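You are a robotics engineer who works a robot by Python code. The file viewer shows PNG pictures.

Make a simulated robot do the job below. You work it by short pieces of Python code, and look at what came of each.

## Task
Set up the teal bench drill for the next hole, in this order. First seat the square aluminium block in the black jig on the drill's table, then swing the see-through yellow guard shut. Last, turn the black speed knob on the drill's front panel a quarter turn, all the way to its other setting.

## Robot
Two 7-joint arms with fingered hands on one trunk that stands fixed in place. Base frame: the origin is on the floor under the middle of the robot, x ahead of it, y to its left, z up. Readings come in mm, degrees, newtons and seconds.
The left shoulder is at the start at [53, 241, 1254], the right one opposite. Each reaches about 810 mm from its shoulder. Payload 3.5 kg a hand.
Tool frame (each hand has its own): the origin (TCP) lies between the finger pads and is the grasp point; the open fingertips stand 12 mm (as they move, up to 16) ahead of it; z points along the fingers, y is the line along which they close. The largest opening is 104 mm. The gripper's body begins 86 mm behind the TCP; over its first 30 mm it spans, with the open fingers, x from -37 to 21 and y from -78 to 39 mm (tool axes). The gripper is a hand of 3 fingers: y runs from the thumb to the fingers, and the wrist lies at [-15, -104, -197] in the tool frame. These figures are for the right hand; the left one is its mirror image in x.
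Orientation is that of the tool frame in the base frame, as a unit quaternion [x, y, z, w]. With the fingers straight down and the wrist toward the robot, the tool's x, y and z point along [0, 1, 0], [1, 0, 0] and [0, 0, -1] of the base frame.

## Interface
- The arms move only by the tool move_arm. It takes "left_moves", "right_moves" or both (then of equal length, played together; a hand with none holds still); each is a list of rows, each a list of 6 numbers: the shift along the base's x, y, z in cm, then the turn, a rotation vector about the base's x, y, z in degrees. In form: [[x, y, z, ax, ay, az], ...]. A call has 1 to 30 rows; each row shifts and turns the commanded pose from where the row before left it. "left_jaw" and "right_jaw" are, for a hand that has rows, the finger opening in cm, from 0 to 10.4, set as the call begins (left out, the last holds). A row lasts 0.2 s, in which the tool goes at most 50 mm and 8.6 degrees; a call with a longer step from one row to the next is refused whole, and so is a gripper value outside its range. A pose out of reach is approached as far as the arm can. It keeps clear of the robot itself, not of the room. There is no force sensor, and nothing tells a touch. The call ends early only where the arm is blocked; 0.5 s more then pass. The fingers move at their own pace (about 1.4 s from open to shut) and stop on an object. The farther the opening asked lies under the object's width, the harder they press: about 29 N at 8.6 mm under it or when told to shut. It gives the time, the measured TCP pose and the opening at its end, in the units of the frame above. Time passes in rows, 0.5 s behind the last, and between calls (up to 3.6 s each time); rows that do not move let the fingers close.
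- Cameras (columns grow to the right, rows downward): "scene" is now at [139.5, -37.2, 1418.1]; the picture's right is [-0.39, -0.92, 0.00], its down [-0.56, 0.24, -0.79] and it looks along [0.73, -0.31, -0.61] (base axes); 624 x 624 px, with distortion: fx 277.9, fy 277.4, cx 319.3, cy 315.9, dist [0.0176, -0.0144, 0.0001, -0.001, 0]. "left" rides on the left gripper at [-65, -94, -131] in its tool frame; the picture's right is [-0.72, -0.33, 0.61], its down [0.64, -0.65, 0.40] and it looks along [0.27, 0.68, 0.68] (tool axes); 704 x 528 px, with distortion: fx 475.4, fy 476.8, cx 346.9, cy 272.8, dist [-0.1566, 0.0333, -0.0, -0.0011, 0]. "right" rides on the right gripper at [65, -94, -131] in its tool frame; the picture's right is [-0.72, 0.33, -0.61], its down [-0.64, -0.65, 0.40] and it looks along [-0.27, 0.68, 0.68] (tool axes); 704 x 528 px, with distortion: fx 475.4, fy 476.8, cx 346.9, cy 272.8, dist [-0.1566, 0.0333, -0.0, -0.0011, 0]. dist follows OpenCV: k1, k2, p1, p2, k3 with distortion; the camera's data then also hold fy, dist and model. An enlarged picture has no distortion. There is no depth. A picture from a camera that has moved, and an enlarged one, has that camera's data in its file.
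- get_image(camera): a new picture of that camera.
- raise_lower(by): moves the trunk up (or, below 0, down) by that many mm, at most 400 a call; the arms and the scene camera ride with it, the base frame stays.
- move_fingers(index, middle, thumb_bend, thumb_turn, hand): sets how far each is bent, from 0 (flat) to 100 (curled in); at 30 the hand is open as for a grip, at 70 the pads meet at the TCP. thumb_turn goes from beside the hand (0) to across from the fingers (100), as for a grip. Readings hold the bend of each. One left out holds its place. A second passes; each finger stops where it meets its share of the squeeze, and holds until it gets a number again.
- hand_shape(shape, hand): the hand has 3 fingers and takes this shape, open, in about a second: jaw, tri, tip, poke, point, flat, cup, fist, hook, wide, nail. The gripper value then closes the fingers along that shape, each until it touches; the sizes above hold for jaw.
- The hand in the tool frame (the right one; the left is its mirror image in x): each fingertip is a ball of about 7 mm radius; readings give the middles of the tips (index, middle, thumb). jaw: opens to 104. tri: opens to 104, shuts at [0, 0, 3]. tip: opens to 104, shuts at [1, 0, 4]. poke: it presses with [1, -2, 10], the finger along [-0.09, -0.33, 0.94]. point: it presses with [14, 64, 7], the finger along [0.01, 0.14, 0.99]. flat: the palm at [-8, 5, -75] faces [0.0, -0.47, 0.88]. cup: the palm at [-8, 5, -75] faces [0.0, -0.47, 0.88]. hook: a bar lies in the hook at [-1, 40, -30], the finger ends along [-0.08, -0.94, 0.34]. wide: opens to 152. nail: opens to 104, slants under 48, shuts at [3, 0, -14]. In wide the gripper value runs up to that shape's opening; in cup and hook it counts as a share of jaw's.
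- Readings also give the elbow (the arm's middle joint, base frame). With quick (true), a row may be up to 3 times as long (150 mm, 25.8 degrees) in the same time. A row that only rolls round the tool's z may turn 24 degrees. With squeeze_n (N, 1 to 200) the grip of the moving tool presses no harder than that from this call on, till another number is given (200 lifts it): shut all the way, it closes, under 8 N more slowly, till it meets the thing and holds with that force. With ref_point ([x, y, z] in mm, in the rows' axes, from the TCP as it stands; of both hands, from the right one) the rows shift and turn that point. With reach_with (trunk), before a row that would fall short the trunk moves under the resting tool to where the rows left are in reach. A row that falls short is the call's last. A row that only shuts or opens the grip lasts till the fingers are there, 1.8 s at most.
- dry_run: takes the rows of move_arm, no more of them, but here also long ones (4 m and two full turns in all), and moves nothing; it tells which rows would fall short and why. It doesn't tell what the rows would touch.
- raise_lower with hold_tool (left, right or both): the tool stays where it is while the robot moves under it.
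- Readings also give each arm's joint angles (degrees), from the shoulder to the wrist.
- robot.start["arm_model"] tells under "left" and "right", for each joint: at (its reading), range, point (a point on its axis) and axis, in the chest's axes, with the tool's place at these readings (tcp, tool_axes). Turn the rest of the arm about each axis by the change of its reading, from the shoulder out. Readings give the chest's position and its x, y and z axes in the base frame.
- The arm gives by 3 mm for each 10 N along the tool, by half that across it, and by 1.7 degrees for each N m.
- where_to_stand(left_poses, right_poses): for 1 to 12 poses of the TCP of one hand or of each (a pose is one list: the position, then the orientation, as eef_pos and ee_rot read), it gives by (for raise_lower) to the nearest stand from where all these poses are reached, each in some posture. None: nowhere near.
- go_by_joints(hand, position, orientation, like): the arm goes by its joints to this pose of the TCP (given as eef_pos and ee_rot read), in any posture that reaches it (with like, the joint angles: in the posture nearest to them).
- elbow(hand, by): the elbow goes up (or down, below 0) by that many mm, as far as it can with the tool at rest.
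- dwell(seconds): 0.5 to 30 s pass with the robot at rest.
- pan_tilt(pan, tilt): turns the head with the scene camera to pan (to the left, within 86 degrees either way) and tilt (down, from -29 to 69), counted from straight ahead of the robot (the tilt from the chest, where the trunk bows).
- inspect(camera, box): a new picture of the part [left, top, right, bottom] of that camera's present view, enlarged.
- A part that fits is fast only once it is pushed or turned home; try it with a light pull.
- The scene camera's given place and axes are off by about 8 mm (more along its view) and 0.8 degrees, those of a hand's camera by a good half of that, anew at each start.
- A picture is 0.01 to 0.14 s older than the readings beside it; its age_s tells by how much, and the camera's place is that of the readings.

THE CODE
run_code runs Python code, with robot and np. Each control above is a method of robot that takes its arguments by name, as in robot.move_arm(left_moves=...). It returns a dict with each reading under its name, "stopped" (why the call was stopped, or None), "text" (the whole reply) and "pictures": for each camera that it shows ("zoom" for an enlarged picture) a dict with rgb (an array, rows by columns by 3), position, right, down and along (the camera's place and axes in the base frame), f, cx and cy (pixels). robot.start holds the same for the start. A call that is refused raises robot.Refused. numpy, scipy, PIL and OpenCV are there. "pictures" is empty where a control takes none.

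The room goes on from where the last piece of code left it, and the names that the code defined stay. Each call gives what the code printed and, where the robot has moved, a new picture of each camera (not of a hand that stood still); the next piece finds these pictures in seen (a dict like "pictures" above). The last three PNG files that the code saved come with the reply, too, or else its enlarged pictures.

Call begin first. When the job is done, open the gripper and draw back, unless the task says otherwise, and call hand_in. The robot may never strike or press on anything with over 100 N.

Request:
begin()

```text
The code runs in /workdir/runs/start0.
time: 0.0
left_eef_pos: [562.7, 72.4, 1355.0]
left_ee_rot: [0.706, 0.708, 0.0, 0.0]
left_width: 103.7
left_shape: jaw
left_bend: [30.0, 30.0, 30.0, 97.0]
left_fingertips: [[-6.0, 57.9, 3.1], [10.5, 58.5, 4.0], [-0.2, -59.5, 1.6]]
left_joint angles: [107.8, 1.6, -39.4, 62.3, 40.4, -115.2, 37.4]
left_elbow: [343.4, 231.5, 1343.0]
right_eef_pos: [408.8, -381.6, 1314.5]
right_ee_rot: [0.707, 0.707, 0.0, 0.0]
right_width: 103.8
right_shape: jaw
right_bend: [30.0, 30.0, 30.0, 97.0]
right_fingertips: [[6.6, 57.8, 2.8], [-10.8, 58.8, 3.5], [-0.7, -58.1, 2.1]]
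right_joint angles: [96.6, 65.8, -34.3, 106.9, 82.4, -115.2, 32.5]
right_elbow: [193.1, -509.8, 1281.1]
trunk travel left (down, up): [-350.0, 404.0]
chest position: [32.8, 0.3, 1255.5]
chest axes: [[0.9959, 0.0, -0.0909], [0.0, 1.0, 0.0], [0.0909, 0.0, 0.9959]]
head pan, tilt: [-23.1, 37.6]
at 0 s; pictures: scene, right, left
```

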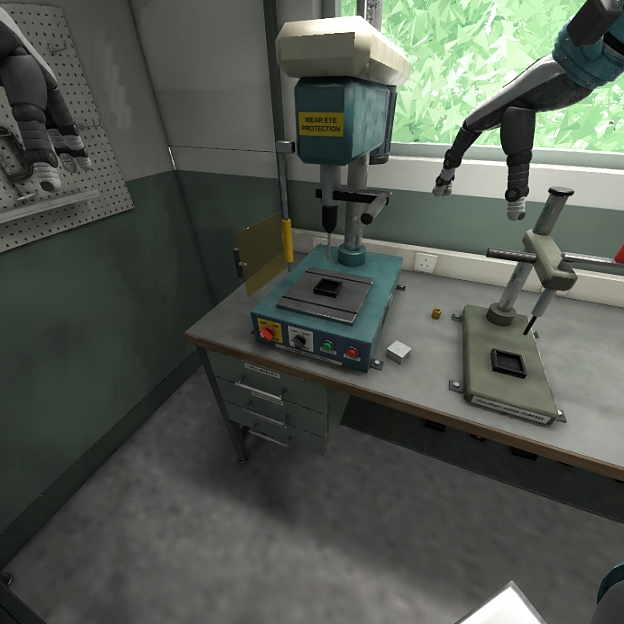

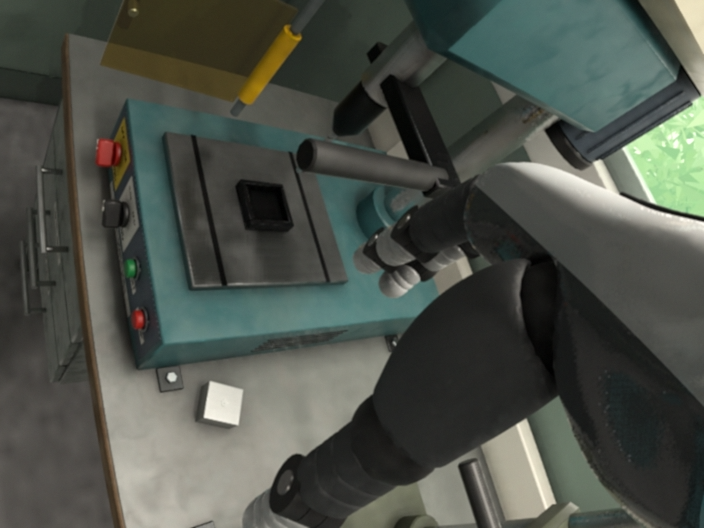

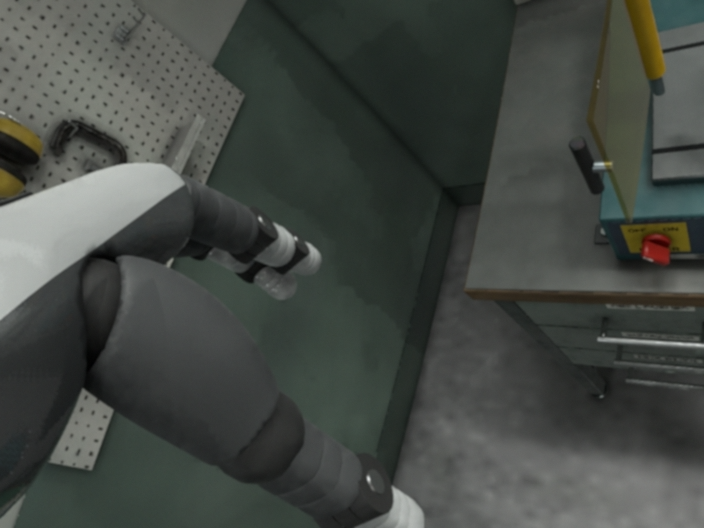

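```python
import json, cv2
from PIL import Image
print(robot.start.keys())
for k,v in robot.start['pictures'].items():
    print(k,{a:(b if a!='rgb' else b.shape) for a,b in v.items()})
print(robot.start['arm_model'])
r1=robot.inspect(camera='scene',box=[220,190,420,390])
r2=robot.inspect(camera='scene',box=[245,300,375,380])
r3=robot.inspect(camera='right',box=[70,100,370,450])
for r in (r1,r2,r3):
    print({a:(b if a!='rgb' else b.shape) for a,b in r['pictures']['zoom'].items()})
```

```text
dict_keys(['stopped', 'text', 'time', 'left_eef_pos', 'left_ee_rot', 'left_width', 'left_shape', 'left_bend', 'left_fingertips', 'left_joint angles', 'left_elbow', 'right_eef_pos', 'right_ee_rot', 'right_width', 'right_shape', 'right_bend', 'right_fingertips', 'right_joint angles', 'right_elbow', 'trunk travel left (down, up)', 'chest position', 'chest axes', 'head pan, tilt', 'pictures', 'arm_model'])
scene {'position': array([ 139.5,  -37.2, 1418.1]), 'right': array([-0.3928, -0.9196,  0.    ]), 'down': array([-0.5611,  0.2397, -0.7923]), 'along': array([ 0.7286, -0.3112, -0.6101]), 'f': 277.9, 'cx': 319.3, 'cy': 315.9, 'fy': 277.4, 'dist': array([ 0.0176, -0.0144,  0.0001, -0.001 ,  0.    ]), 'model': 'radial', 'age_s': 0.032, 'rgb': (624, 624, 3)}
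right {'position': array([ 315.5, -316.2, 1444.7]), 'right': array([ 0.3259, -0.7192,  0.6136]), 'down': array([-0.6518, -0.6411, -0.4051]), 'along': array([ 0.6848, -0.2679, -0.6778]), 'f': 475.4, 'cx': 346.9, 'cy': 272.8, 'fy': 476.8, 'dist': array([-0.1566,  0.0333, -0.    , -0.0011,  0.    ]), 'model': 'radial', 'age_s': 0.04, 'rgb': (528, 704, 3)}
left {'position': array([ 468.2,    7.3, 1485.4]), 'right': array([-0.3264, -0.7201, -0.6123]), 'down': array([-0.6526,  0.6403, -0.4051]), 'along': array([ 0.6838,  0.2674, -0.6789]), 'f': 475.4, 'cx': 346.9, 'cy': 272.8, 'fy': 476.8, 'dist': array([-0.1566,  0.0333, -0.    , -0.0011,  0.    ]), 'model': 'radial', 'age_s': 0.04, 'rgb': (528, 704, 3)}
{'left': {'at': [107.79, 1.64, -39.41, 62.32, 40.44, -115.17, 37.35], 'range': [[-66.0, 170.0], [-23.0, 147.0], [-147.0, 147.0], [2.0, 144.0], [-164.0, 164.0], [-115.0, 115.0], [-172.0, 172.0]], 'point': [[20.0, 173.5, 0.0], [20.0, 240.5, 0.0], [106.1, 243.1, 27.6], [300.8, 230.9, 113.4], [350.0, 191.2, 182.4], [397.1, 87.4, 333.5], [434.0, 87.4, 292.8]], 'axis': [[0.0, -1.0, 0.0], [-0.3055, 0.0, 0.9522], [-0.9518, -0.0286, -0.3054], [0.215, -0.7723, -0.5977], [-0.2484, 0.5487, -0.7983], [-0.449, -0.7955, -0.407], [-0.6712, -0.0005, 0.7413]], 'slides': [False, False, False, False, False, False, False], 'tcp': [518.8, 72.3, 146.5], 'tool_axes': [[-0.0009, 1.0, -0.0002], [0.9959, 0.001, 0.0899], [0.0899, -0.0002, -0.9959]]}, 'right': {'at': [96.62, 65.78, -34.35, 106.88, 82.35, -115.17, 32.51], 'range': [[-66.0, 170.0], [-23.0, 147.0], [-147.0, 147.0], [2.0, 144.0], [-164.0, 164.0], [-115.0, 115.0], [-172.0, 172.0]], 'point': [[20.0, -173.5, 0.0], [20.0, -240.5, 0.0], [56.9, -323.0, 4.3], [154.8, -508.9, 39.5], [194.4, -488.7, 121.9], [247.4, -396.7, 278.6], [284.3, -396.7, 237.9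]], 'axis': [[0.0, -1.0, 0.0], [0.1153, 0.0, -0.9933], [0.4075, -0.912, 0.0473], [-0.813, -0.3387, 0.4736], [0.2796, 0.4864, 0.8278], [0.398, -0.8434, 0.3611], [0.6719, 0.0, -0.7406]], 'slides': [False, False, False, False, False, False, False], 'tcp': [369.3, -381.6, 91.7], 'tool_axes': [[0.0001, 1.0, 0.0], [0.9959, -0.0001, 0.0909], [0.0909, 0.0, -0.9959]]}}
{'position': array([ 139.5,  -37.2, 1418.1]), 'right': array([-0.3928, -0.9196,  0.    ]), 'down': array([-0.5611,  0.2397, -0.7923]), 'along': array([ 0.7286, -0.3112, -0.6101]), 'f': 867.6, 'cx': 309.4, 'cy': 392.5, 'age_s': 0.032, 'rgb': (624, 624, 3)}
{'position': array([ 139.5,  -37.2, 1418.1]), 'right': array([-0.3928, -0.9196,  0.    ]), 'down': array([-0.5611,  0.2397, -0.7923]), 'along': array([ 0.7286, -0.3112, -0.6101]), 'f': 1335.0, 'cx': 356.3, 'cy': 196.0, 'age_s': 0.032, 'rgb': (624, 624, 3)}
{'position': array([ 315.5, -316.2, 1444.7]), 'right': array([ 0.3259, -0.7192,  0.6136]), 'down': array([-0.6518, -0.6411, -0.4051]), 'along': array([ 0.6848, -0.2679, -0.6778]), 'f': 661.4, 'cx': 543.5, 'cy': 258.9, 'age_s': 0.04, 'rgb': (525, 704, 3)}
at 0 s; pictures: 002_zoom.png, 003_zoom.png, 004_zoom.png
```

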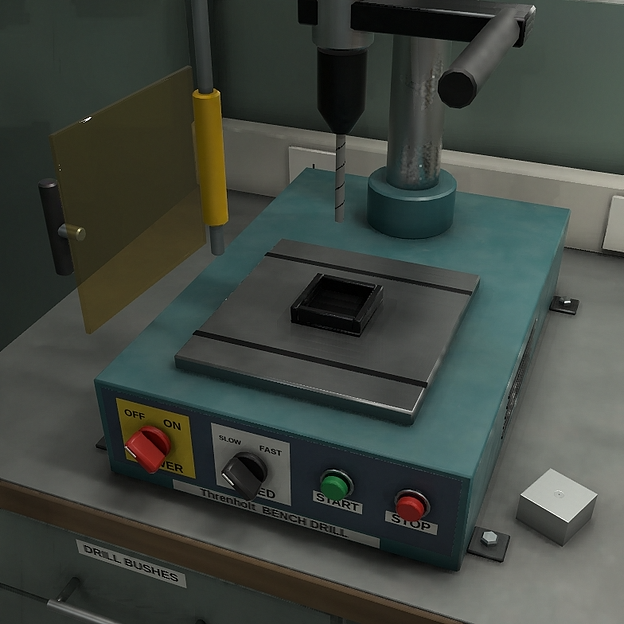

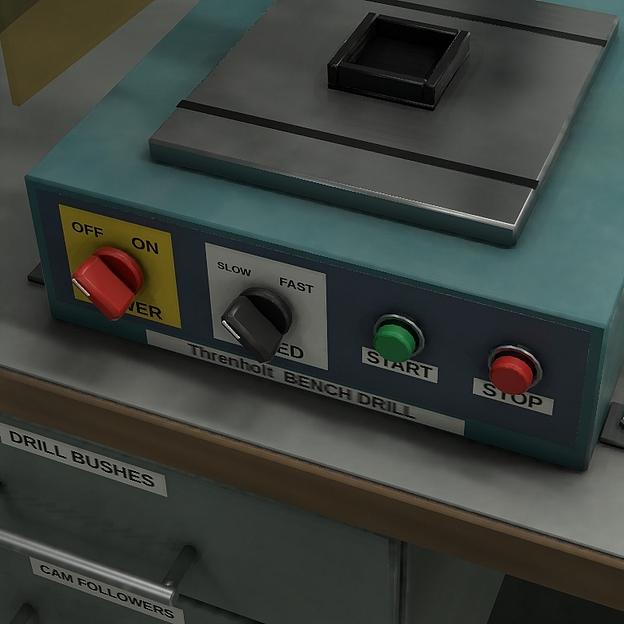

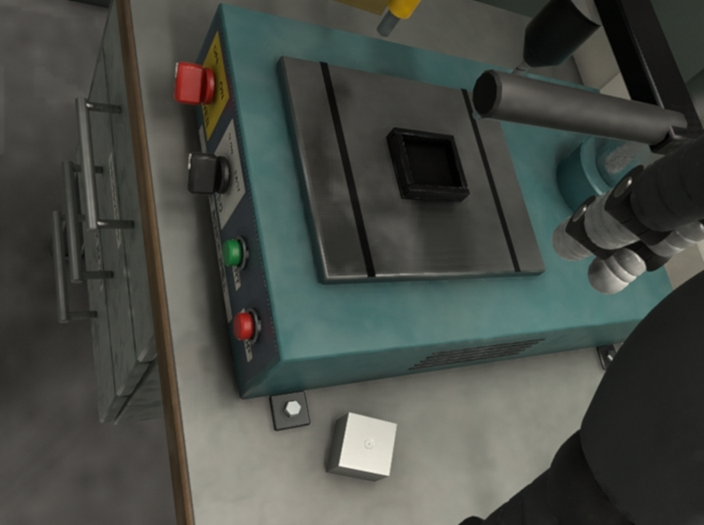

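```python
from scipy.spatial.transform import Rotation as Rot
np.set_printoptions(precision=1,suppress=True,linewidth=160)
def ray(p,uv):
    u,v=uv
    if 'dist' in p and p.get('dist') is not None:
        K=np.array([[p['f'],0,p['cx']],[0,p.get('fy',p['f']),p['cy']],[0,0,1]])
        xy=cv2.undistortPointsIter(np.array([[[u,v]]],float),K,np.array(p['dist'],float),None,None,(cv2.TERM_CRITERIA_COUNT|cv2.TERM_CRITERIA_EPS,100,1e-9))[0,0]
    else:
        xy=[(u-p['cx'])/p['f'],(v-p['cy'])/p['f']]
    d=p['along']+xy[0]*p['right']+xy[1]*p['down']
    return np.array(p['position'],float),d/np.linalg.norm(d)
def proj(p,X):
    X=np.atleast_2d(np.array(X,float))-p['position']
    c=np.stack([X@p['right'],X@p['down'],X@p['along']],1)
    if 'dist' in p and p.get('dist') is not None:
        K=np.array([[p['f'],0,p['cx']],[0,p.get('fy',p['f']),p['cy']],[0,0,1]])
        return cv2.projectPoints(c,np.zeros(3),np.zeros(3),K,np.array(p['dist'],float))[0][:,0]
    return np.stack([p['cx']+p['f']*c[:,0]/c[:,2],p['cy']+p['f']*c[:,1]/c[:,2]],1)
def tri(*obs):
    A=np.zeros((3,3));b=np.zeros(3);rs=[]
    for p,uv in obs:
        o,d=ray(p,uv);M=np.eye(3)-np.outer(d,d);A+=M;b+=M@o;rs.append((o,M))
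    X=np.linalg.solve(A,b)
    return X,np.array([np.linalg.norm(M@(X-o)) for o,M in rs])
def onz(p,uv,z):
    o,d=ray(p,uv);return o+d*(z-o[2])/d[2]
def onplane(p,uv,P,n):
    o,d=ray(p,uv);return o+d*((np.array(P)-o)@n)/(d@n)
S0=robot.start['pictures']
zs=r1['pictures']['zoom'];zs2=r2['pictures']['zoom'];zr=r3['pictures']['zoom']
pts={'blk_top_c':((560,493),(369,443)),
'table_FL':((175,356),(282,56)),'table_FR':((414,415),(327,277)),'table_BR':((481,276),(545,270)),
'base_FL':((94,378),(221,4)),'base_FR':((475,484),(281,360)),'base_FRb':((460,571),(243,398)),
'bolt':((489,537),(293,407)),'hingebot':((218,252),(384,32)),'lever':((457,90),(486,94)),
'green':((334,487),(230,252)),'red':((410,506),(241,325))}
for k,(a,b) in pts.items():
    print(k,*tri((zs,a),(zr,b)))
a=robot.inspect(camera='scene',box=[370,325,425,380])['pictures']['zoom']
b=robot.inspect(camera='right',box=[170,365,270,440])['pictures']['zoom']
c=robot.inspect(camera='right',box=[210,165,320,247])['pictures']['zoom']
zb_s,zb_r,zj_r=a,b,c
```

```text
blk_top_c [ 572.  -471.7  863.7] [2.1 2.1]
table_FL [ 786.4 -182.1  954.4] [4.4 4.4]
table_FR [ 625.6 -342.6  955.8] [2.2 2.2]
table_BR [ 795.8 -514.1  960.8] [2.1 2.1]
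base_FL [ 800.8 -108.9  939.4] [5.7 5.7]
base_FR [ 551.4 -357.5  936.8] [0.5 0.5]
base_FRb [ 554.2 -360.2  827.1] [2. 2.]
bolt [ 569.7 -399.1  838.1] [2.7 2.7]
hingebot [ 816.9 -238.9 1034.7] [4.2 4.2]
lever [ 588.6 -329.3 1239.4] [4.2 4.2]
green [ 621.6 -269.2  901.8] [3.9 3.9]
red [ 572.8 -315.8  906.1] [3.8 3.8]
at 0 s; pictures: 005_zoom.png, 006_zoom.png, 007_zoom.png
```

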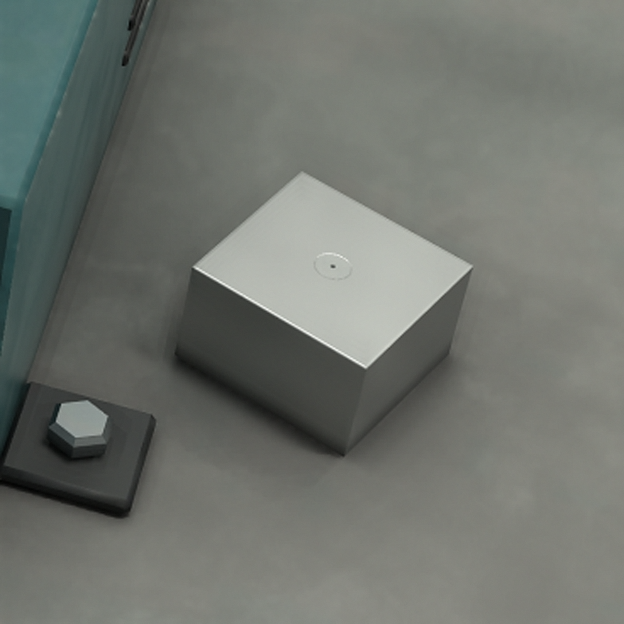

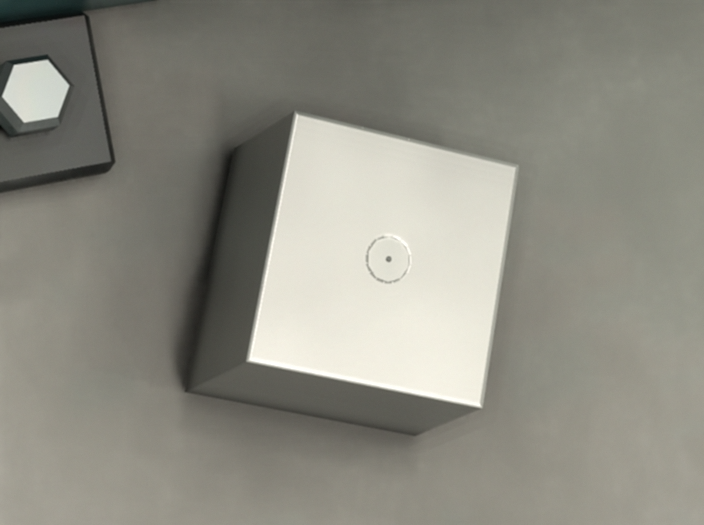

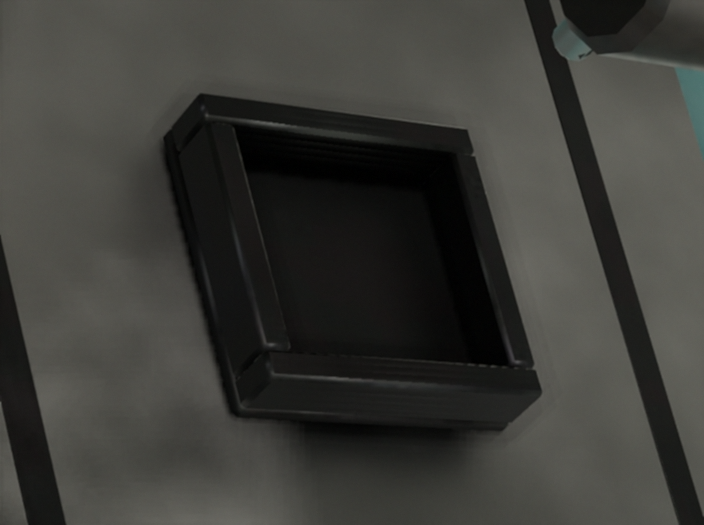

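```python
for uv in [(303,172),(473,266),(366,368),(193,267),(333,266)]: print(onz(zb_s,uv,864))
for uv in [(296,113),(518,166),(482,407),(248,361),(388,259)]: print(onz(zb_r,uv,864))
zj_s=robot.inspect(camera='scene',box=[305,265,351,311])['pictures']['zoom']
def gam(p,name,g=0.5):
    im=(255*(p['rgb']/255.)**g).astype(np.uint8);Image.fromarray(im).save(name)
gam(zj_s,'a.png');gam(zj_r,'b.png')
zg_l=robot.inspect(camera='left',box=[504,0,704,290])['pictures']['zoom']
gam(zg_l,'c.png',0.8)
```

```text
[ 604.7 -482.7  864. ]
[ 559.2 -501.2  864. ]
[ 540.7 -455.2  864. ]
[ 586.4 -436.6  864. ]
[ 572.9 -469.   864. ]
[ 582.6 -441.5  864. ]
[ 601.3 -486.6  864. ]
[ 556.3 -505.   864. ]
[ 537.7 -459.8  864. ]
[ 569.5 -473.   864. ]
at 0 s; pictures: a.png, b.png, c.png
```

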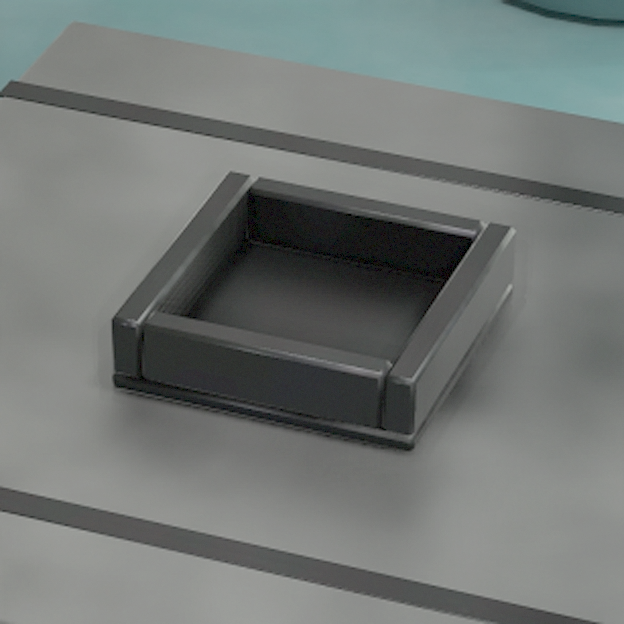

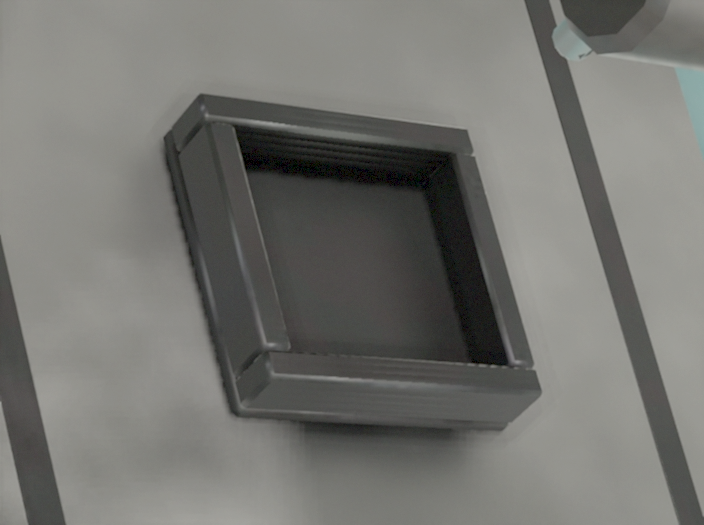

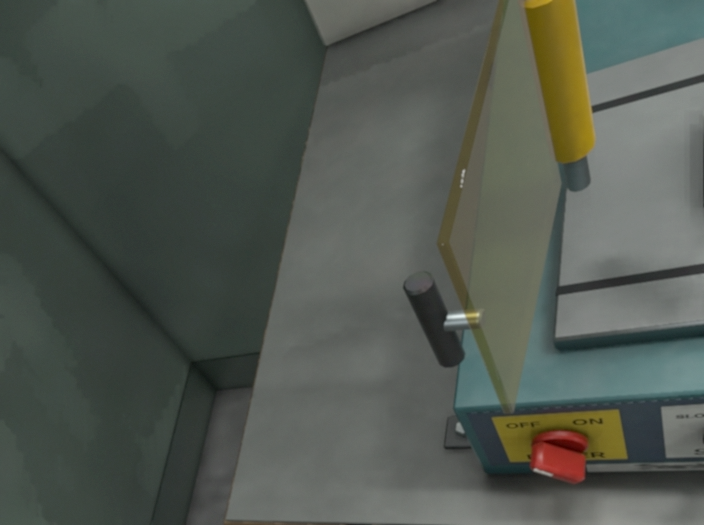

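```python
J={'oFL':((113,319),(203,94)),'oFR':((412,379),(268,376)),'oBR':((515,227),(541,392)),'oBL':((229,171),(467,129))}
for k,(a,b) in J.items(): print(k,*tri((zj_s,a),(zj_r,b)))
G={'guard_top_out':((50,135),(441,244)),'guard_bot_out':((88,335),(509,413)),'handle_top':((48,183),(418,283)),'handle_bot':((64,272),(451,360)),'hingebot':((218,252),(578,185)),'tableFL':((175,356),(555,338)),'baseFL':((94,378),(454,407))}
for k,(a,b) in G.items(): print(k,*tri((zs,a),(zg_l,b)))
print('knob',tri((zs2,(245,335)),(zr,(192,172))))
print('bit',tri((zs,(339,221)),(zr,(477,114))))
print('chuckbot',tri((zs,(341,134)),(zr,(524,62))))
zh=robot.inspect(camera='scene',box=[220,0,470,290])['pictures']['zoom']
```

```text
oFL [ 794.  -300.3  974.7] [3.8 3.8]
oFR [ 741.1 -347.9  978.4] [4. 4.]
oBR [ 790.8 -397.1  977.9] [3.3 3.3]
oBL [ 841.3 -348.6  976.3] [3.6 3.6]
guard_top_out [ 694.9  -97.2 1212.9] [1.2 1.2]
guard_bot_out [ 696.4  -98.5 1060.3] [2. 2.]
handle_top [ 720.5  -92.9 1171. ] [1.4 1.4]
handle_bot [ 719.8  -92.  1102.4] [1.5 1.5]
hingebot [ 795.7 -230.5 1051. ] [0.4 0.4]
tableFL [ 766.8 -176.5  973.7] [1.4 1.4]
baseFL [ 779.8 -105.1  961.1] [1.4 1.4]
knob (array([ 667.2, -197.9,  892.5]), array([4.7, 4.7]))
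bit (array([ 793.8, -348. , 1056.2]), array([2.7, 2.7]))
chuckbot (array([ 782.7, -344. , 1140.6]), array([4.7, 4.7]))
at 0 s; pictures: 010_zoom.png
```

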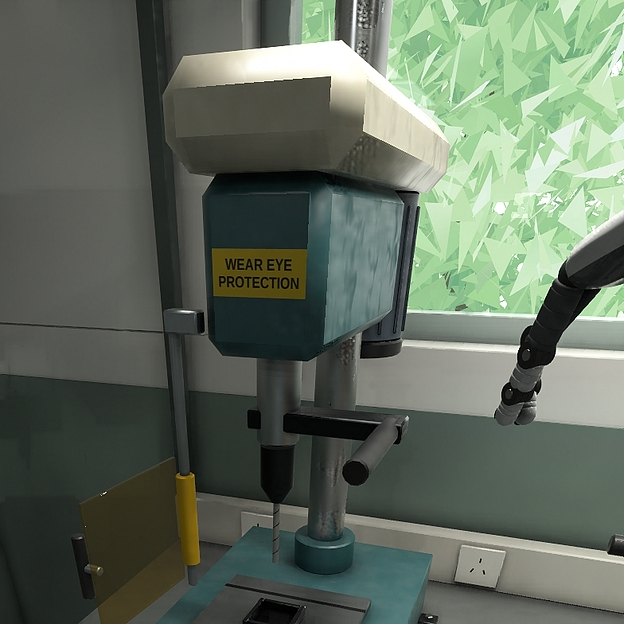

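```python
UP=np.array([0,0,1.])
def hd(deg): return np.array([np.cos(np.radians(deg)),np.sin(np.radians(deg)),0])
def Rside(head,pitch,thumb_left=True):
    z=hd(head)*np.cos(np.radians(pitch))-UP*np.sin(np.radians(pitch))
    y=hd(head-90) if thumb_left else hd(head+90)
    return Rot.from_matrix(np.stack([np.cross(y,z),y,z],1))
def pose(p,R): return [float(v) for v in list(p)+list(R.as_quat())]
for pit in (30,45,60):
    r=robot.where_to_stand(right_poses=[pose([571,-471,856],Rside(22,pit)),pose([788,-347,1020],Rside(44,pit)),pose([788,-347,990],Rside(44,pit))])
    print(pit,r['text'])
    r=robot.where_to_stand(right_poses=[pose([788,-347,1020],Rside(44,pit)),pose([788,-347,990],Rside(44,pit))])
    print(pit,r['text'])
# bench edge, other press, walls
sc=S0['scene']
for n,uv,z in [('benchFL',(185,333),829),('benchedge',(620,468),829),('pressFL',(464,403),829),('pressFR',(555,425),829),('pressBL',(464,318),835),('corner',(218,335),0),('wallfloor',(0,568),0)]:
    print(n,onz(sc,uv,z))
print('lever back',tri((zs,(520,20)),(zr,(690,125))))
print('press lever end',tri((sc,(489,253)),(S0['right'],(468,463))))
```

```text
30 by: -300.0
30 by: -300.0
45 by: -300.0
45 by: -300.0
60 by: -300.0
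60 by: -300.0
benchFL [929.3  93.2 829. ]
benchedge [ 133.6 -702.4  829. ]
pressFL [ 379.2 -527.2  829. ]
pressFR [ 252.1 -674.3  829. ]
pressBL [ 632.  -782.3  835. ]
corner [1916.8   46.8    0. ]
wallfloor [ 838.2 1014.     0. ]
lever back (array([ 699.1, -444.8, 1245.7]), array([0.5, 0.5]))
press lever end (array([ 542.4, -643. , 1136. ]), array([0.5, 0.5]))
at 0 s; pictures: scene
```

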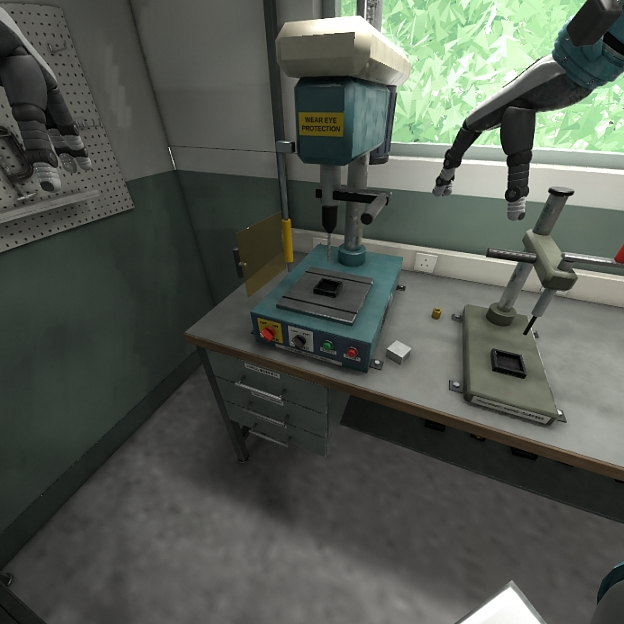

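```python
from scipy.optimize import least_squares
AM=robot.start['arm_model']
ST=dict(robot.start)
def chest(st=None):
    st=st or ST
    return np.array(st['chest position'],float),np.array(st['chest axes'],float).T
def fk(hand,q,ch=None):
    m=AM[hand];R=np.eye(3);t=np.zeros(3);P=[]
    for i in range(7):
        p=np.array(m['point'][i]);ax=np.array(m['axis'][i]);ax=ax/np.linalg.norm(ax)
        P.append(R@p+t)
        Ri=Rot.from_rotvec(ax*np.radians(q[i]-m['at'][i])).as_matrix()
        t=t+R@(p-Ri@p);R=R@Ri
    cp,cR=ch or chest()
    return cR@(R@np.array(m['tcp'])+t)+cp, cR@R@np.array(m['tool_axes']).T,[cR@p+cp for p in P]
def ik(hand,p,R,q0,ch=None,w=0.02):
    rg=np.array(AM[hand]['range']);q0=np.clip(q0,rg[:,0]+1.1,rg[:,1]-1.1)
    def f(q):
        a,b,_=fk(hand,q,ch)
        return np.r_[a-p,3*np.degrees(Rot.from_matrix(b@R.as_matrix().T).as_rotvec()),w*(q-q0)]
    s=least_squares(f,q0,bounds=(rg[:,0]+1,rg[:,1]-1))
    return s.x,np.linalg.norm(s.fun[:6])
print(fk('right',ST['right_joint angles']))
rng=np.random.default_rng(0)
def iks(hand,p,R,ch=None,n=12):
    rg=np.array(AM[hand]['range']);out=[]
    for i in range(n):
        q,e=ik(hand,np.array(p,float),R,rng.uniform(rg[:,0]*0.7,rg[:,1]*0.7) if i else np.array(ST[hand+'_joint angles']),ch,0.005)
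        out.append((e,q))
    return out
for p,R in [([571,-471,856],Rside(22,45)),([788,-347,1000],Rside(44,45))]:
    print(p,'wrist',np.array(p)+R.apply([-15,-104,-197]))
    for e,q in iks('right',p,R,n=6): print(round(e,1),q,fk('right',q)[2][3])
def cur(hand): return np.array(ST[hand+'_eef_pos'],float),Rot.from_quat(ST[hand+'_ee_rot'])
def row(p0,R0,p1,R1): return [float(v) for v in np.r_[(np.array(p1)-p0)/10,np.degrees((R1*R0.inv()).as_rotvec())]]
p0,R0=cur('right')
print(robot.dry_run(right_moves=[row(p0,R0,[788,-347,1000],Rside(44,45))])['text'])
print(robot.dry_run(right_moves=[row(p0,R0,[571,-471,856],Rside(22,45))])['text'])
```

```text
(array([ 408.6, -381.3, 1313.3]), array([[-0.,  1., -0.],
       [ 1.,  0.,  0.],
       [ 0., -0., -1.]]), [array([  52.7, -173.2, 1253.7]), array([  52.7, -240.2, 1253.7]), array([  89.8, -322.7, 1254.6]), array([ 190.5, -508.7, 1280.7]), array([ 237.3, -488.5, 1359.2]), array([ 304.3, -396.5, 1510.5]), array([ 337.3, -396.5, 1466.6])])
[571, -471, 856] wrist [ 393.  -430.7  984.7]
0.0 [ 14.2  20.4  12.8  82.8   5.  -41.9  74.3] [ 124.2 -351.4  981.1]
93.7 [ 55.3  33.2 -96.7   3.   20.1  30.9 151.4] [ 256.  -381.4 1079.1]
15.4 [  16.1   15.8   22.5   80.4 -163.    40.7 -125.8] [ 132.8 -332.8  976.6]
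0.0 [ 86.6  -3.2 135.5  82.8  -2.6 -46.4 -65.1] [ 348.5 -243.3 1188.1]
0.0 [ 13.4  37.9  -8.3  82.8   3.5 -40.5 103. ] [ 115.1 -422.2 1019.7]
0.0 [ 29.9  -5.8  49.2  82.8   4.7 -44.9  25.9] [ 195.9 -231.4  986.9]
[788, -347, 1000] wrist [ 607.9 -376.3 1128.7]
1.5 [ 78.7  17.5 -48.2  11.4  62.5 -26.   45.4] [ 340.1 -310.4 1188.5]
1.5 [ 80.1   8.5  65.2  11.3 -32.4 -28.6  24.4] [ 340.2 -310.2 1188.6]
1.5 [  79.9   18.2  -62.6   11.3 -104.4   24.6 -133.5] [ 340.1 -310.4 1188.5]
1.5 [  80.2   18.4  -66.5   11.4 -100.9   24.3 -133.2] [ 340.1 -310.5 1188.5]
1.5 [  83.7   18.7 -103.    11.3  -64.3   20.7 -134.5] [ 340.1 -310.4 1188.6]
1.5 [ 77.   14.4 -10.3  11.3  30.3 -28.7  39.6] [ 340.2 -310.3 1188.7]
every row is in reach
right fingertips at the last pose, as now bent (base frame): [[833.0, -384.0, 1001.0], [825.0, -393.0, 989.0], [748.0, -304.0, 998.0]]
every row is in reach
right fingertips at the last pose, as now bent (base frame): [[599.0, -522.0, 857.0], [589.0, -528.0, 845.0], [550.0, -416.0, 854.0]]
at 0 s; pictures: scene
```

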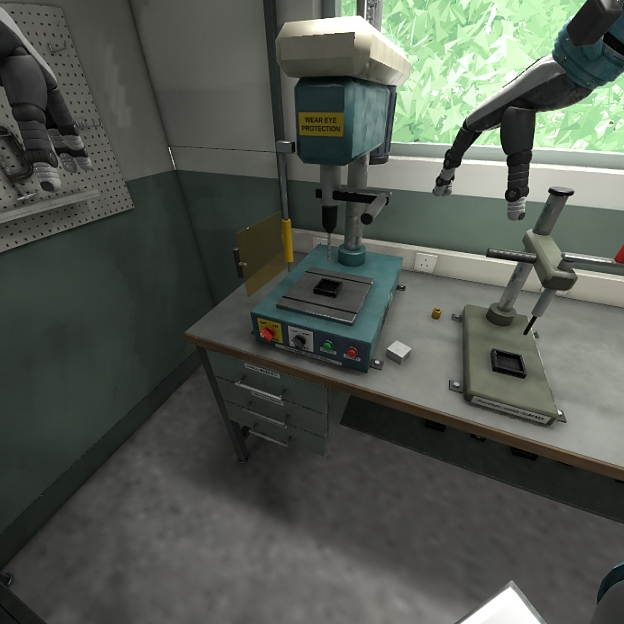

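```python
LOG=[]
def upd(r,tag=''):
    for k,v in r.items():
        if k not in('pictures','text'): ST[k]=v
    for c,p in r.get('pictures',{}).items():
        LOG.append(dict(cam=c,p=p,st=dict(ST),tag=tag))
    if r.get('stopped'): print('STOPPED:',r['stopped'])
    return r
for c,p in S0.items(): LOG.append(dict(cam=c,p=p,st=dict(robot.start),tag='start'))
def rows_to(hand,p1,R1=None,step=35,astep=7,frm=None):
    p0,R0=frm or cur(hand);R1=R1 if R1 is not None else R0
    r=np.array(row(p0,R0,p1,R1))
    n=int(max(1,np.ceil(np.linalg.norm(r[:3])*10/step),np.ceil(np.linalg.norm(r[3:])/astep)))
    return [list(map(float,r/n))]*n
def show(hand):
    p,R=cur(hand)
    print(hand,'t',ST['time'],'pos',p,'z',np.round(R.apply([0,0,1]),3).tolist(),'y',np.round(R.apply([0,1,0]),3).tolist(),'w',ST[hand+'_width'],'q',ST[hand+'_joint angles'],'elb',ST[hand+'_elbow'],'chest',ST['chest position'])
def go(hand,p1,R1=None,step=35,astep=7,jaw=None,tag='',dry=True,**kw):
    rows=rows_to(hand,p1,R1,step,astep)
    r=None
    for i in range(0,len(rows),30):
        a={hand+'_moves':rows[i:i+30]}
        if dry:
            t=robot.dry_run(**a)['text']
            if 'every row is in reach' not in t: print(t);raise RuntimeError('dry')
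        if jaw is not None: a[hand+'_jaw']=jaw
        r=upd(robot.move_arm(**a,**kw),tag)
        if r.get('stopped'): break
    show(hand)
    return r
r=go('right',[440,-440,1200],Rside(10,70),tag='v1')
print(r['text']);print(r['pictures'].keys())
```

```text
right t 3.0 pos [ 438.1 -442.1 1200.7] z [0.339, 0.053, -0.939] y [0.173, -0.985, 0.006] w 103.8 q [92.3, 75.7, -61.6, 122.0, 58.1, -115.8, 116.3] elb [150.0, -528.2, 1269.5] chest [32.4, -0.2, 1260.8]
time: 3.0
left_eef_pos: [563.1, 72.5, 1354.8]
left_ee_rot: [0.706, 0.708, 0.0, 0.0]
left_width: 103.7
left_shape: jaw
left_bend: [30.0, 30.0, 30.0, 97.0]
left_fingertips: [[-6.0, 57.9, 3.1], [10.5, 58.5, 4.0], [-0.2, -59.5, 1.6]]
left_joint angles: [106.7, 1.9, -39.6, 63.3, 40.3, -115.0, 37.7]
left_elbow: [343.7, 229.5, 1339.6]
right_eef_pos: [438.1, -442.1, 1200.7]
right_ee_rot: [0.981, 0.086, 0.174, -0.012]
right_width: 103.8
right_shape: jaw
right_bend: [30.0, 30.0, 30.0, 97.0]
right_fingertips: [[6.6, 57.8, 2.8], [-10.8, 58.8, 3.5], [-0.7, -58.1, 2.1]]
right_joint angles: [92.3, 75.7, -61.6, 122.0, 58.1, -115.8, 116.3]
right_elbow: [150.0, -528.2, 1269.5]
right joints allow a turn about the tool's z of: [0.0, -270.0]
trunk travel left (down, up): [-350.0, 404.0]
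chest position: [32.4, -0.2, 1260.8]
chest axes: [[0.9962, 0.0, -0.0876], [0.0, 1.0, 0.0], [0.0876, 0.0, 0.9962]]
head pan, tilt: [-23.1, 37.6]
dict_keys([])
at 3 s; pictures: scene, right
```

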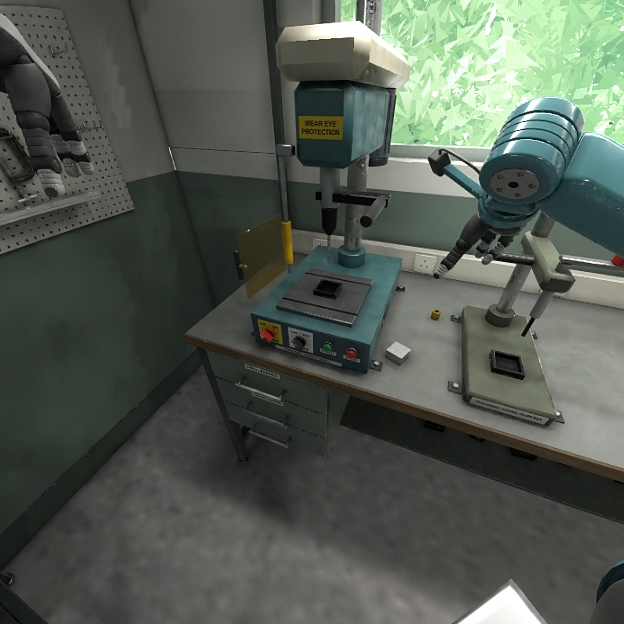

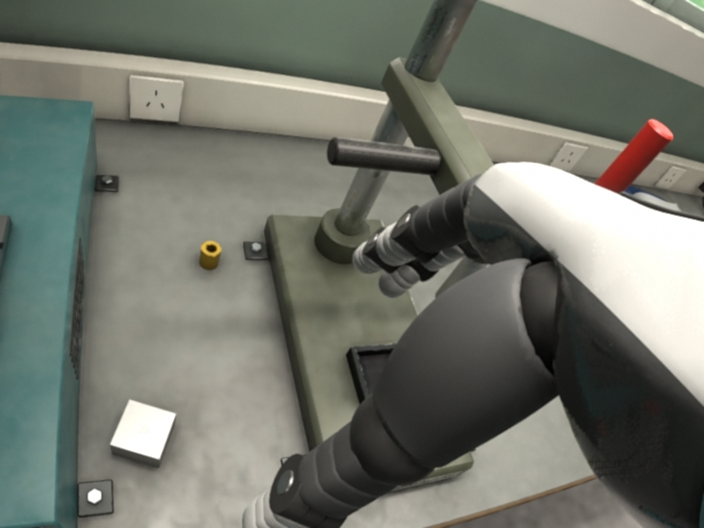

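```python
def snap(cam,tag=''):
    r=robot.get_image(camera=cam)
    p=r['pictures'][cam]
    LOG.append(dict(cam=cam,p=p,st=dict(ST),tag=tag));return p
def zoom(cam,box,tag=''):
    p=robot.inspect(camera=cam,box=[int(round(b)) for b in box])['pictures']['zoom']
    p=dict(p);p['st']=dict(ST);p['cam']=cam
    return p
def zoomat(cam,full,X,half,tag=''):
    u,v=proj(full,X)[0];H,W=full['rgb'].shape[:2]
    hy=half*H/W
    u=np.clip(u,half,W-half);v=np.clip(v,hy,H-hy)
    return zoom(cam,[u-half,v-hy,u+half,v+hy])
V={}
V['r1']=snap('right','v1');V['s1']=snap('scene','v1')
V['r1b']=zoomat('right',V['r1'],[571,-471,855],60)
go('right',[490,-400,1130],Rside(44,45),tag='v2')
V['r2']=snap('right','v2');V['s2']=snap('scene','v2')
V['r2j']=zoomat('right',V['r2'],[788,-347,975],60)
for k in ['r2j','r1b']: gam(V[k],k+'.png',0.6 if 'j' in k else 1)
```

```text
right t 4.8 pos [ 492.3 -398.1 1129.1] z [0.5, 0.495, -0.711] y [0.699, -0.715, -0.006] w 103.8 q [74.8, 94.4, -70.8, 124.2, 52.1, -45.0, 108.7] elb [60.1, -543.8, 1265.6] chest [32.2, -0.3, 1260.8]
at 5 s; pictures: scene, right, r2j.png, r1b.png
```

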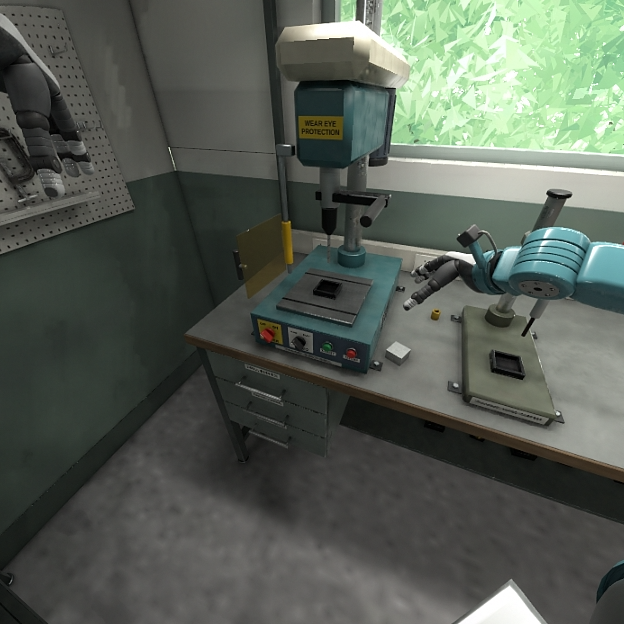

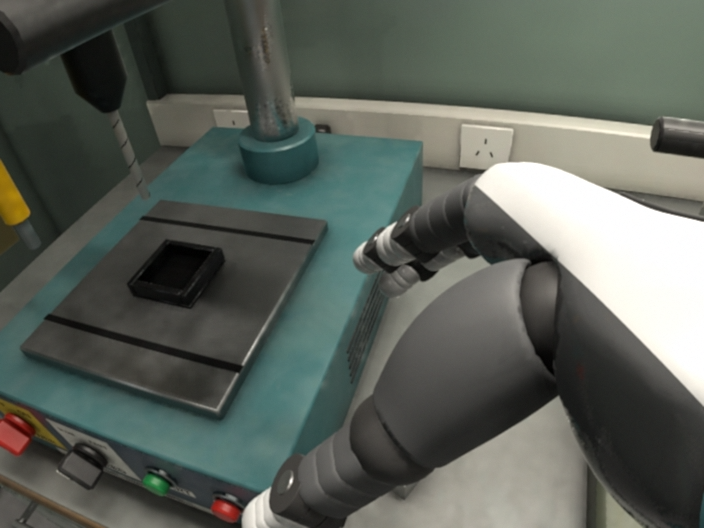

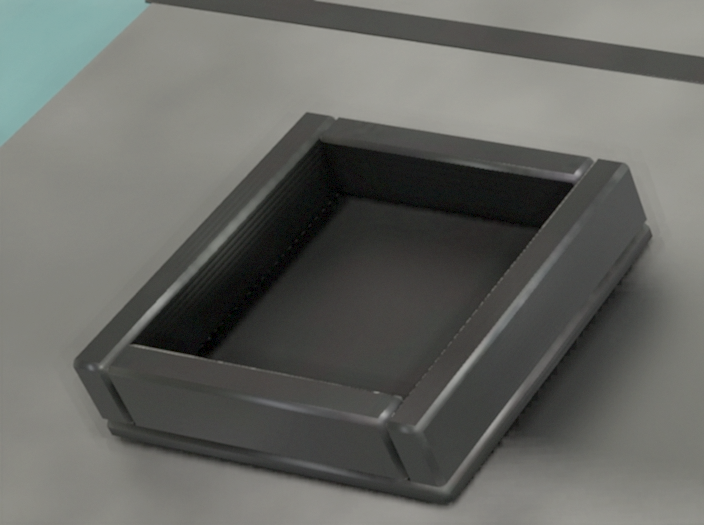

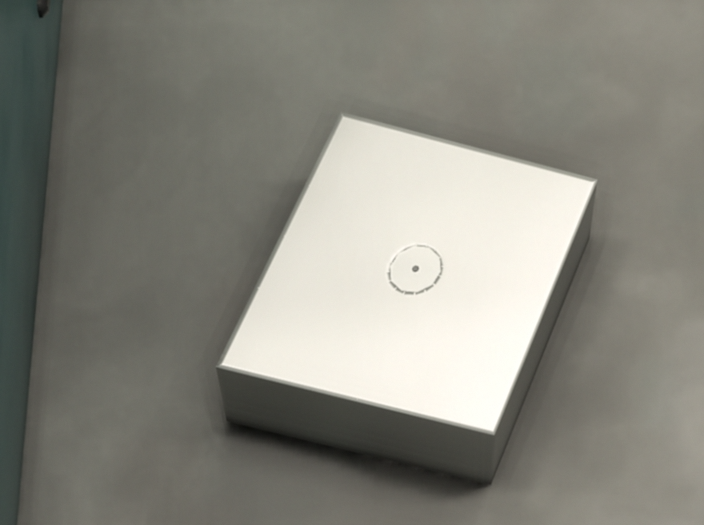

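```python
V['s2j']=zoomat('scene',V['s2'],[788,-347,975],26)
r=upd(robot.raise_lower(by=-150,hold_tool='right'));print(r['text'])
V['s3']=snap('scene','v3')
```

```text
time: 7.7
left_eef_pos: [562.8, 72.1, 1204.2]
left_ee_rot: [0.706, 0.708, 0.0, 0.0]
left_width: 103.7
left_shape: jaw
left_bend: [30.0, 30.0, 30.0, 97.0]
left_fingertips: [[-6.0, 57.9, 3.1], [10.5, 58.5, 4.0], [-0.2, -59.5, 1.6]]
left_joint angles: [119.7, 11.0, -52.8, 76.5, 60.6, -115.2, 52.3]
left_elbow: [375.9, 274.7, 1212.3]
right_eef_pos: [492.7, -398.0, 1128.9]
right_ee_rot: [0.856, 0.347, 0.353, -0.146]
right_width: 103.8
right_shape: jaw
right_bend: [30.0, 30.0, 30.0, 97.0]
right_fingertips: [[6.6, 57.8, 2.8], [-10.8, 58.8, 3.5], [-0.7, -58.1, 2.1]]
right_joint angles: [92.5, 95.3, -47.1, 123.9, 79.4, -70.0, 93.7]
right_elbow: [93.0, -543.4, 1127.3]
trunk travel left (down, up): [-206.0, 549.0]
chest position: [77.5, 0.5, 1110.4]
chest axes: [[0.9761, 0.0001, -0.2171], [0.0, 1.0, 0.0001], [0.2171, -0.0001, 0.9761]]
head pan, tilt: [-23.1, 37.6]
at 8 s; pictures: scene, left, 033_zoom.png
```

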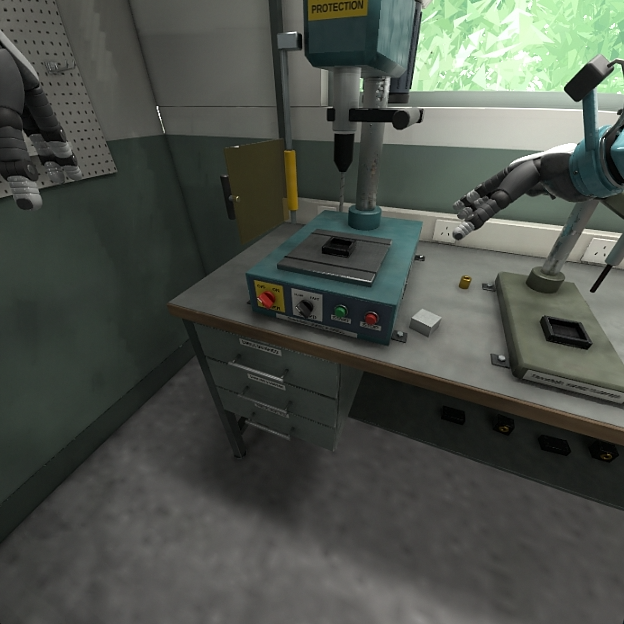

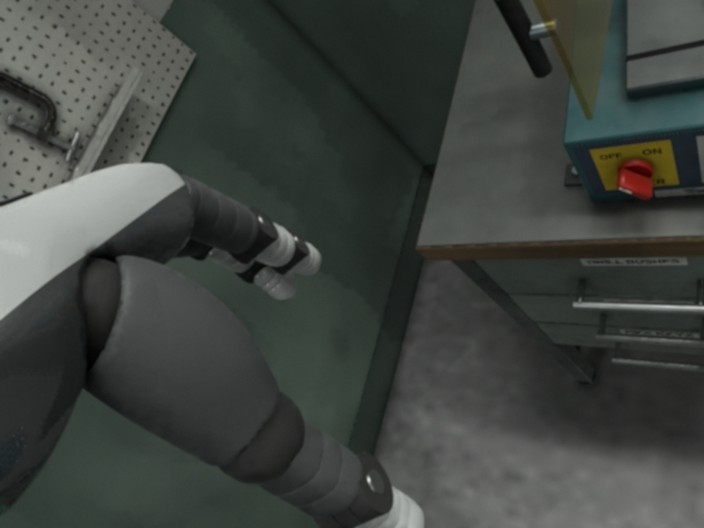

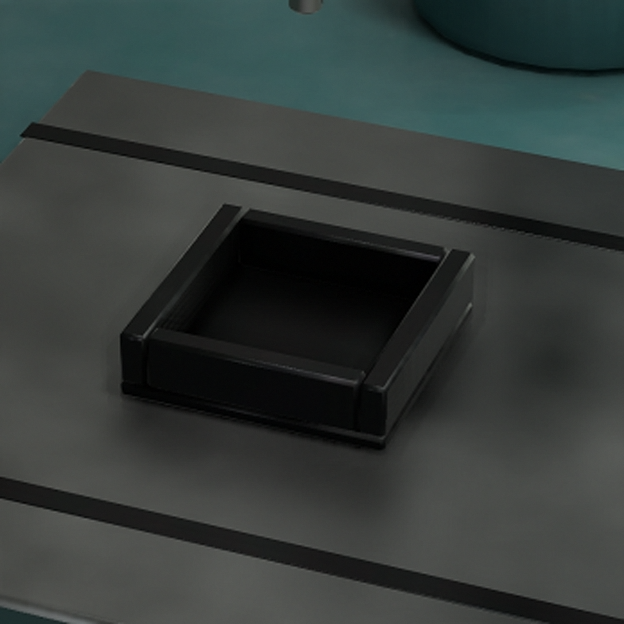

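```python
V['l3']=snap('left','v3')
V['s3d']=zoom('scene',[240,190,450,400])
V['s3b']=zoomat('scene',V['s3'],[571,-471,850],30)
V['r2d']=zoom('right',[0,110,440,440])
go('right',[560,-490,960],Rside(22,45),tag='v4')
V['r4']=snap('right','v4');V['s4']=snap('scene','v4')
for k in ['s3d','s3b','r2d']: gam(V[k],k+'.png',0.8)
```

```text
right t 9.4 pos [ 558.  -490.3  959.7] z [0.653, 0.27, -0.708] y [0.381, -0.925, -0.002] w 103.7 q [74.3, 91.9, -66.0, 116.8, 39.0, -55.1, 126.9] elb [117.3, -544.1, 1106.9] chest [78.8, -0.0, 1110.7]
at 9 s; pictures: scene, right, s3d.png, s3b.png, r2d.png
```

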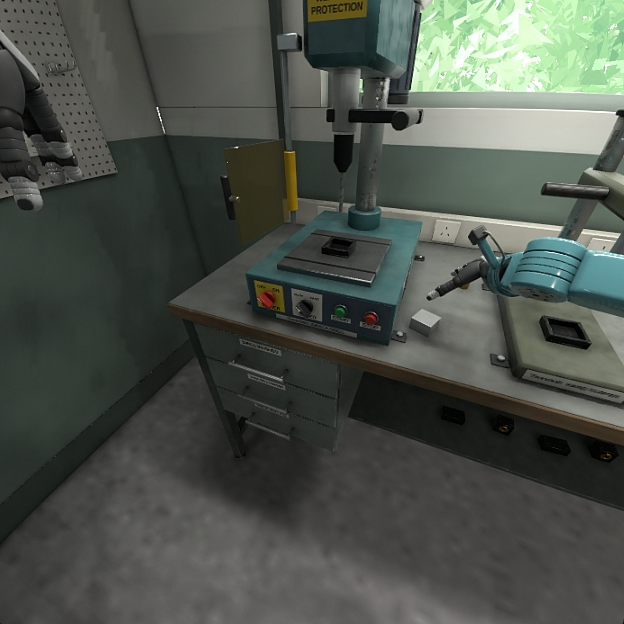

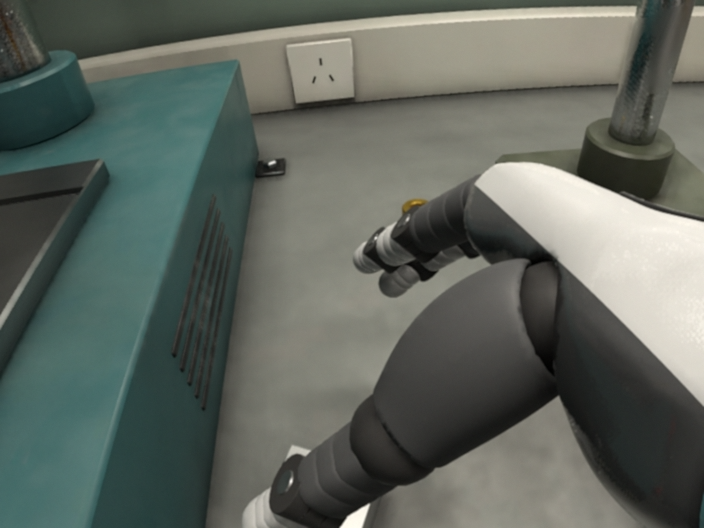

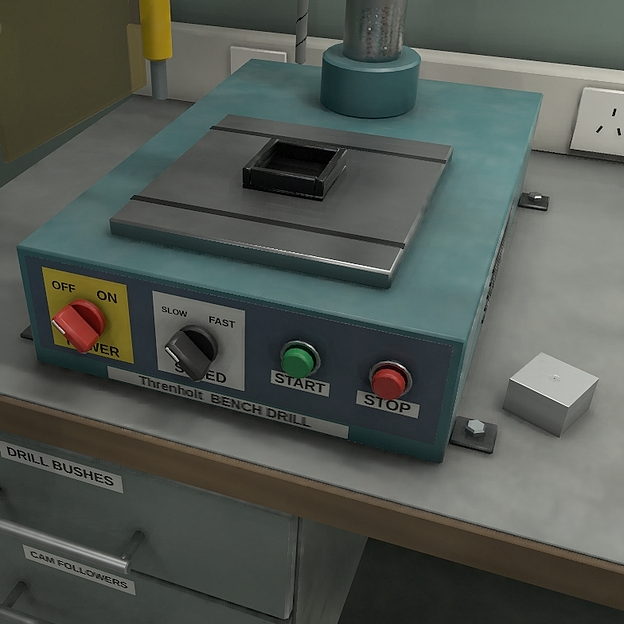

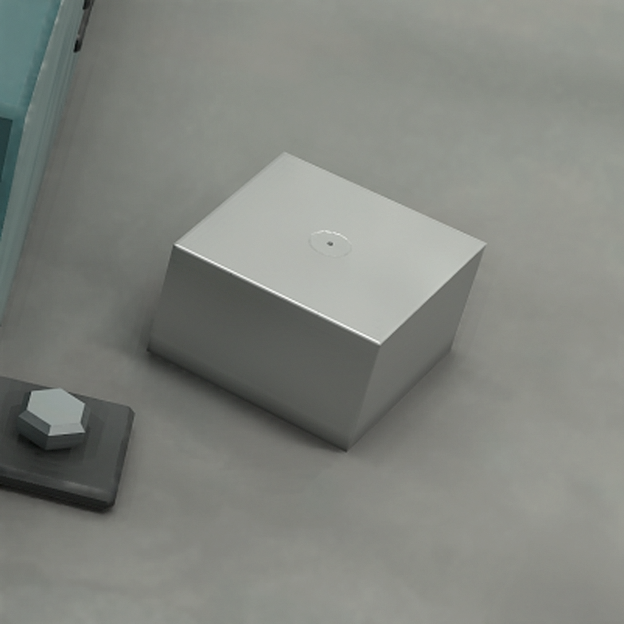

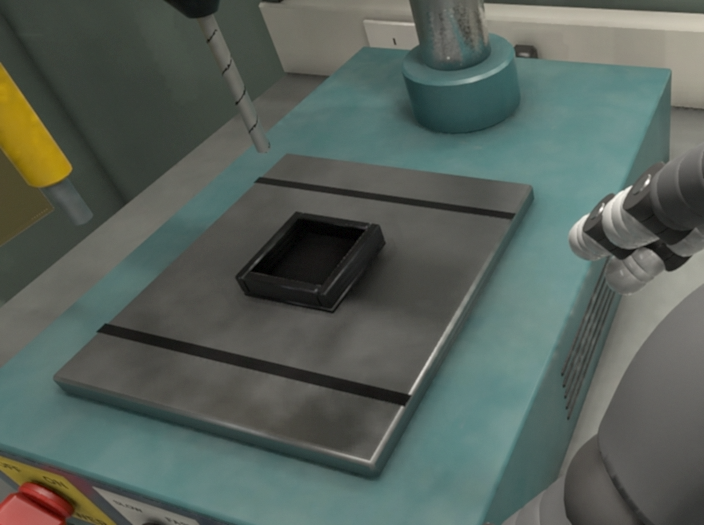

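```python
V['r4d']=zoom('right',[0,20,400,320])
go('right',[505,-505,925],Rside(22,45),tag='v5')
V['r5']=snap('right','v5');V['s5']=snap('scene','v5')
V['r5b']=zoomat('right',V['r5'],[571,-471,850],110)
p,R=cur('right')
V['s5h']=zoomat('scene',V['s5'],p+R.apply([0,-30,0]),50)
for k in ['r4d','r5b','s5h']: gam(V[k],k+'.png',0.8)
```

```text
right t 10.2 pos [ 505.2 -504.6  925.1] z [0.659, 0.262, -0.705] y [0.37, -0.929, 0.001] w 103.7 q [74.2, 102.3, -76.6, 124.1, 29.7, -47.2, 137.5] elb [72.5, -542.6, 1130.5] chest [78.6, 0.8, 1109.1]
at 10 s; pictures: scene, right, r4d.png, r5b.png, s5h.png
```

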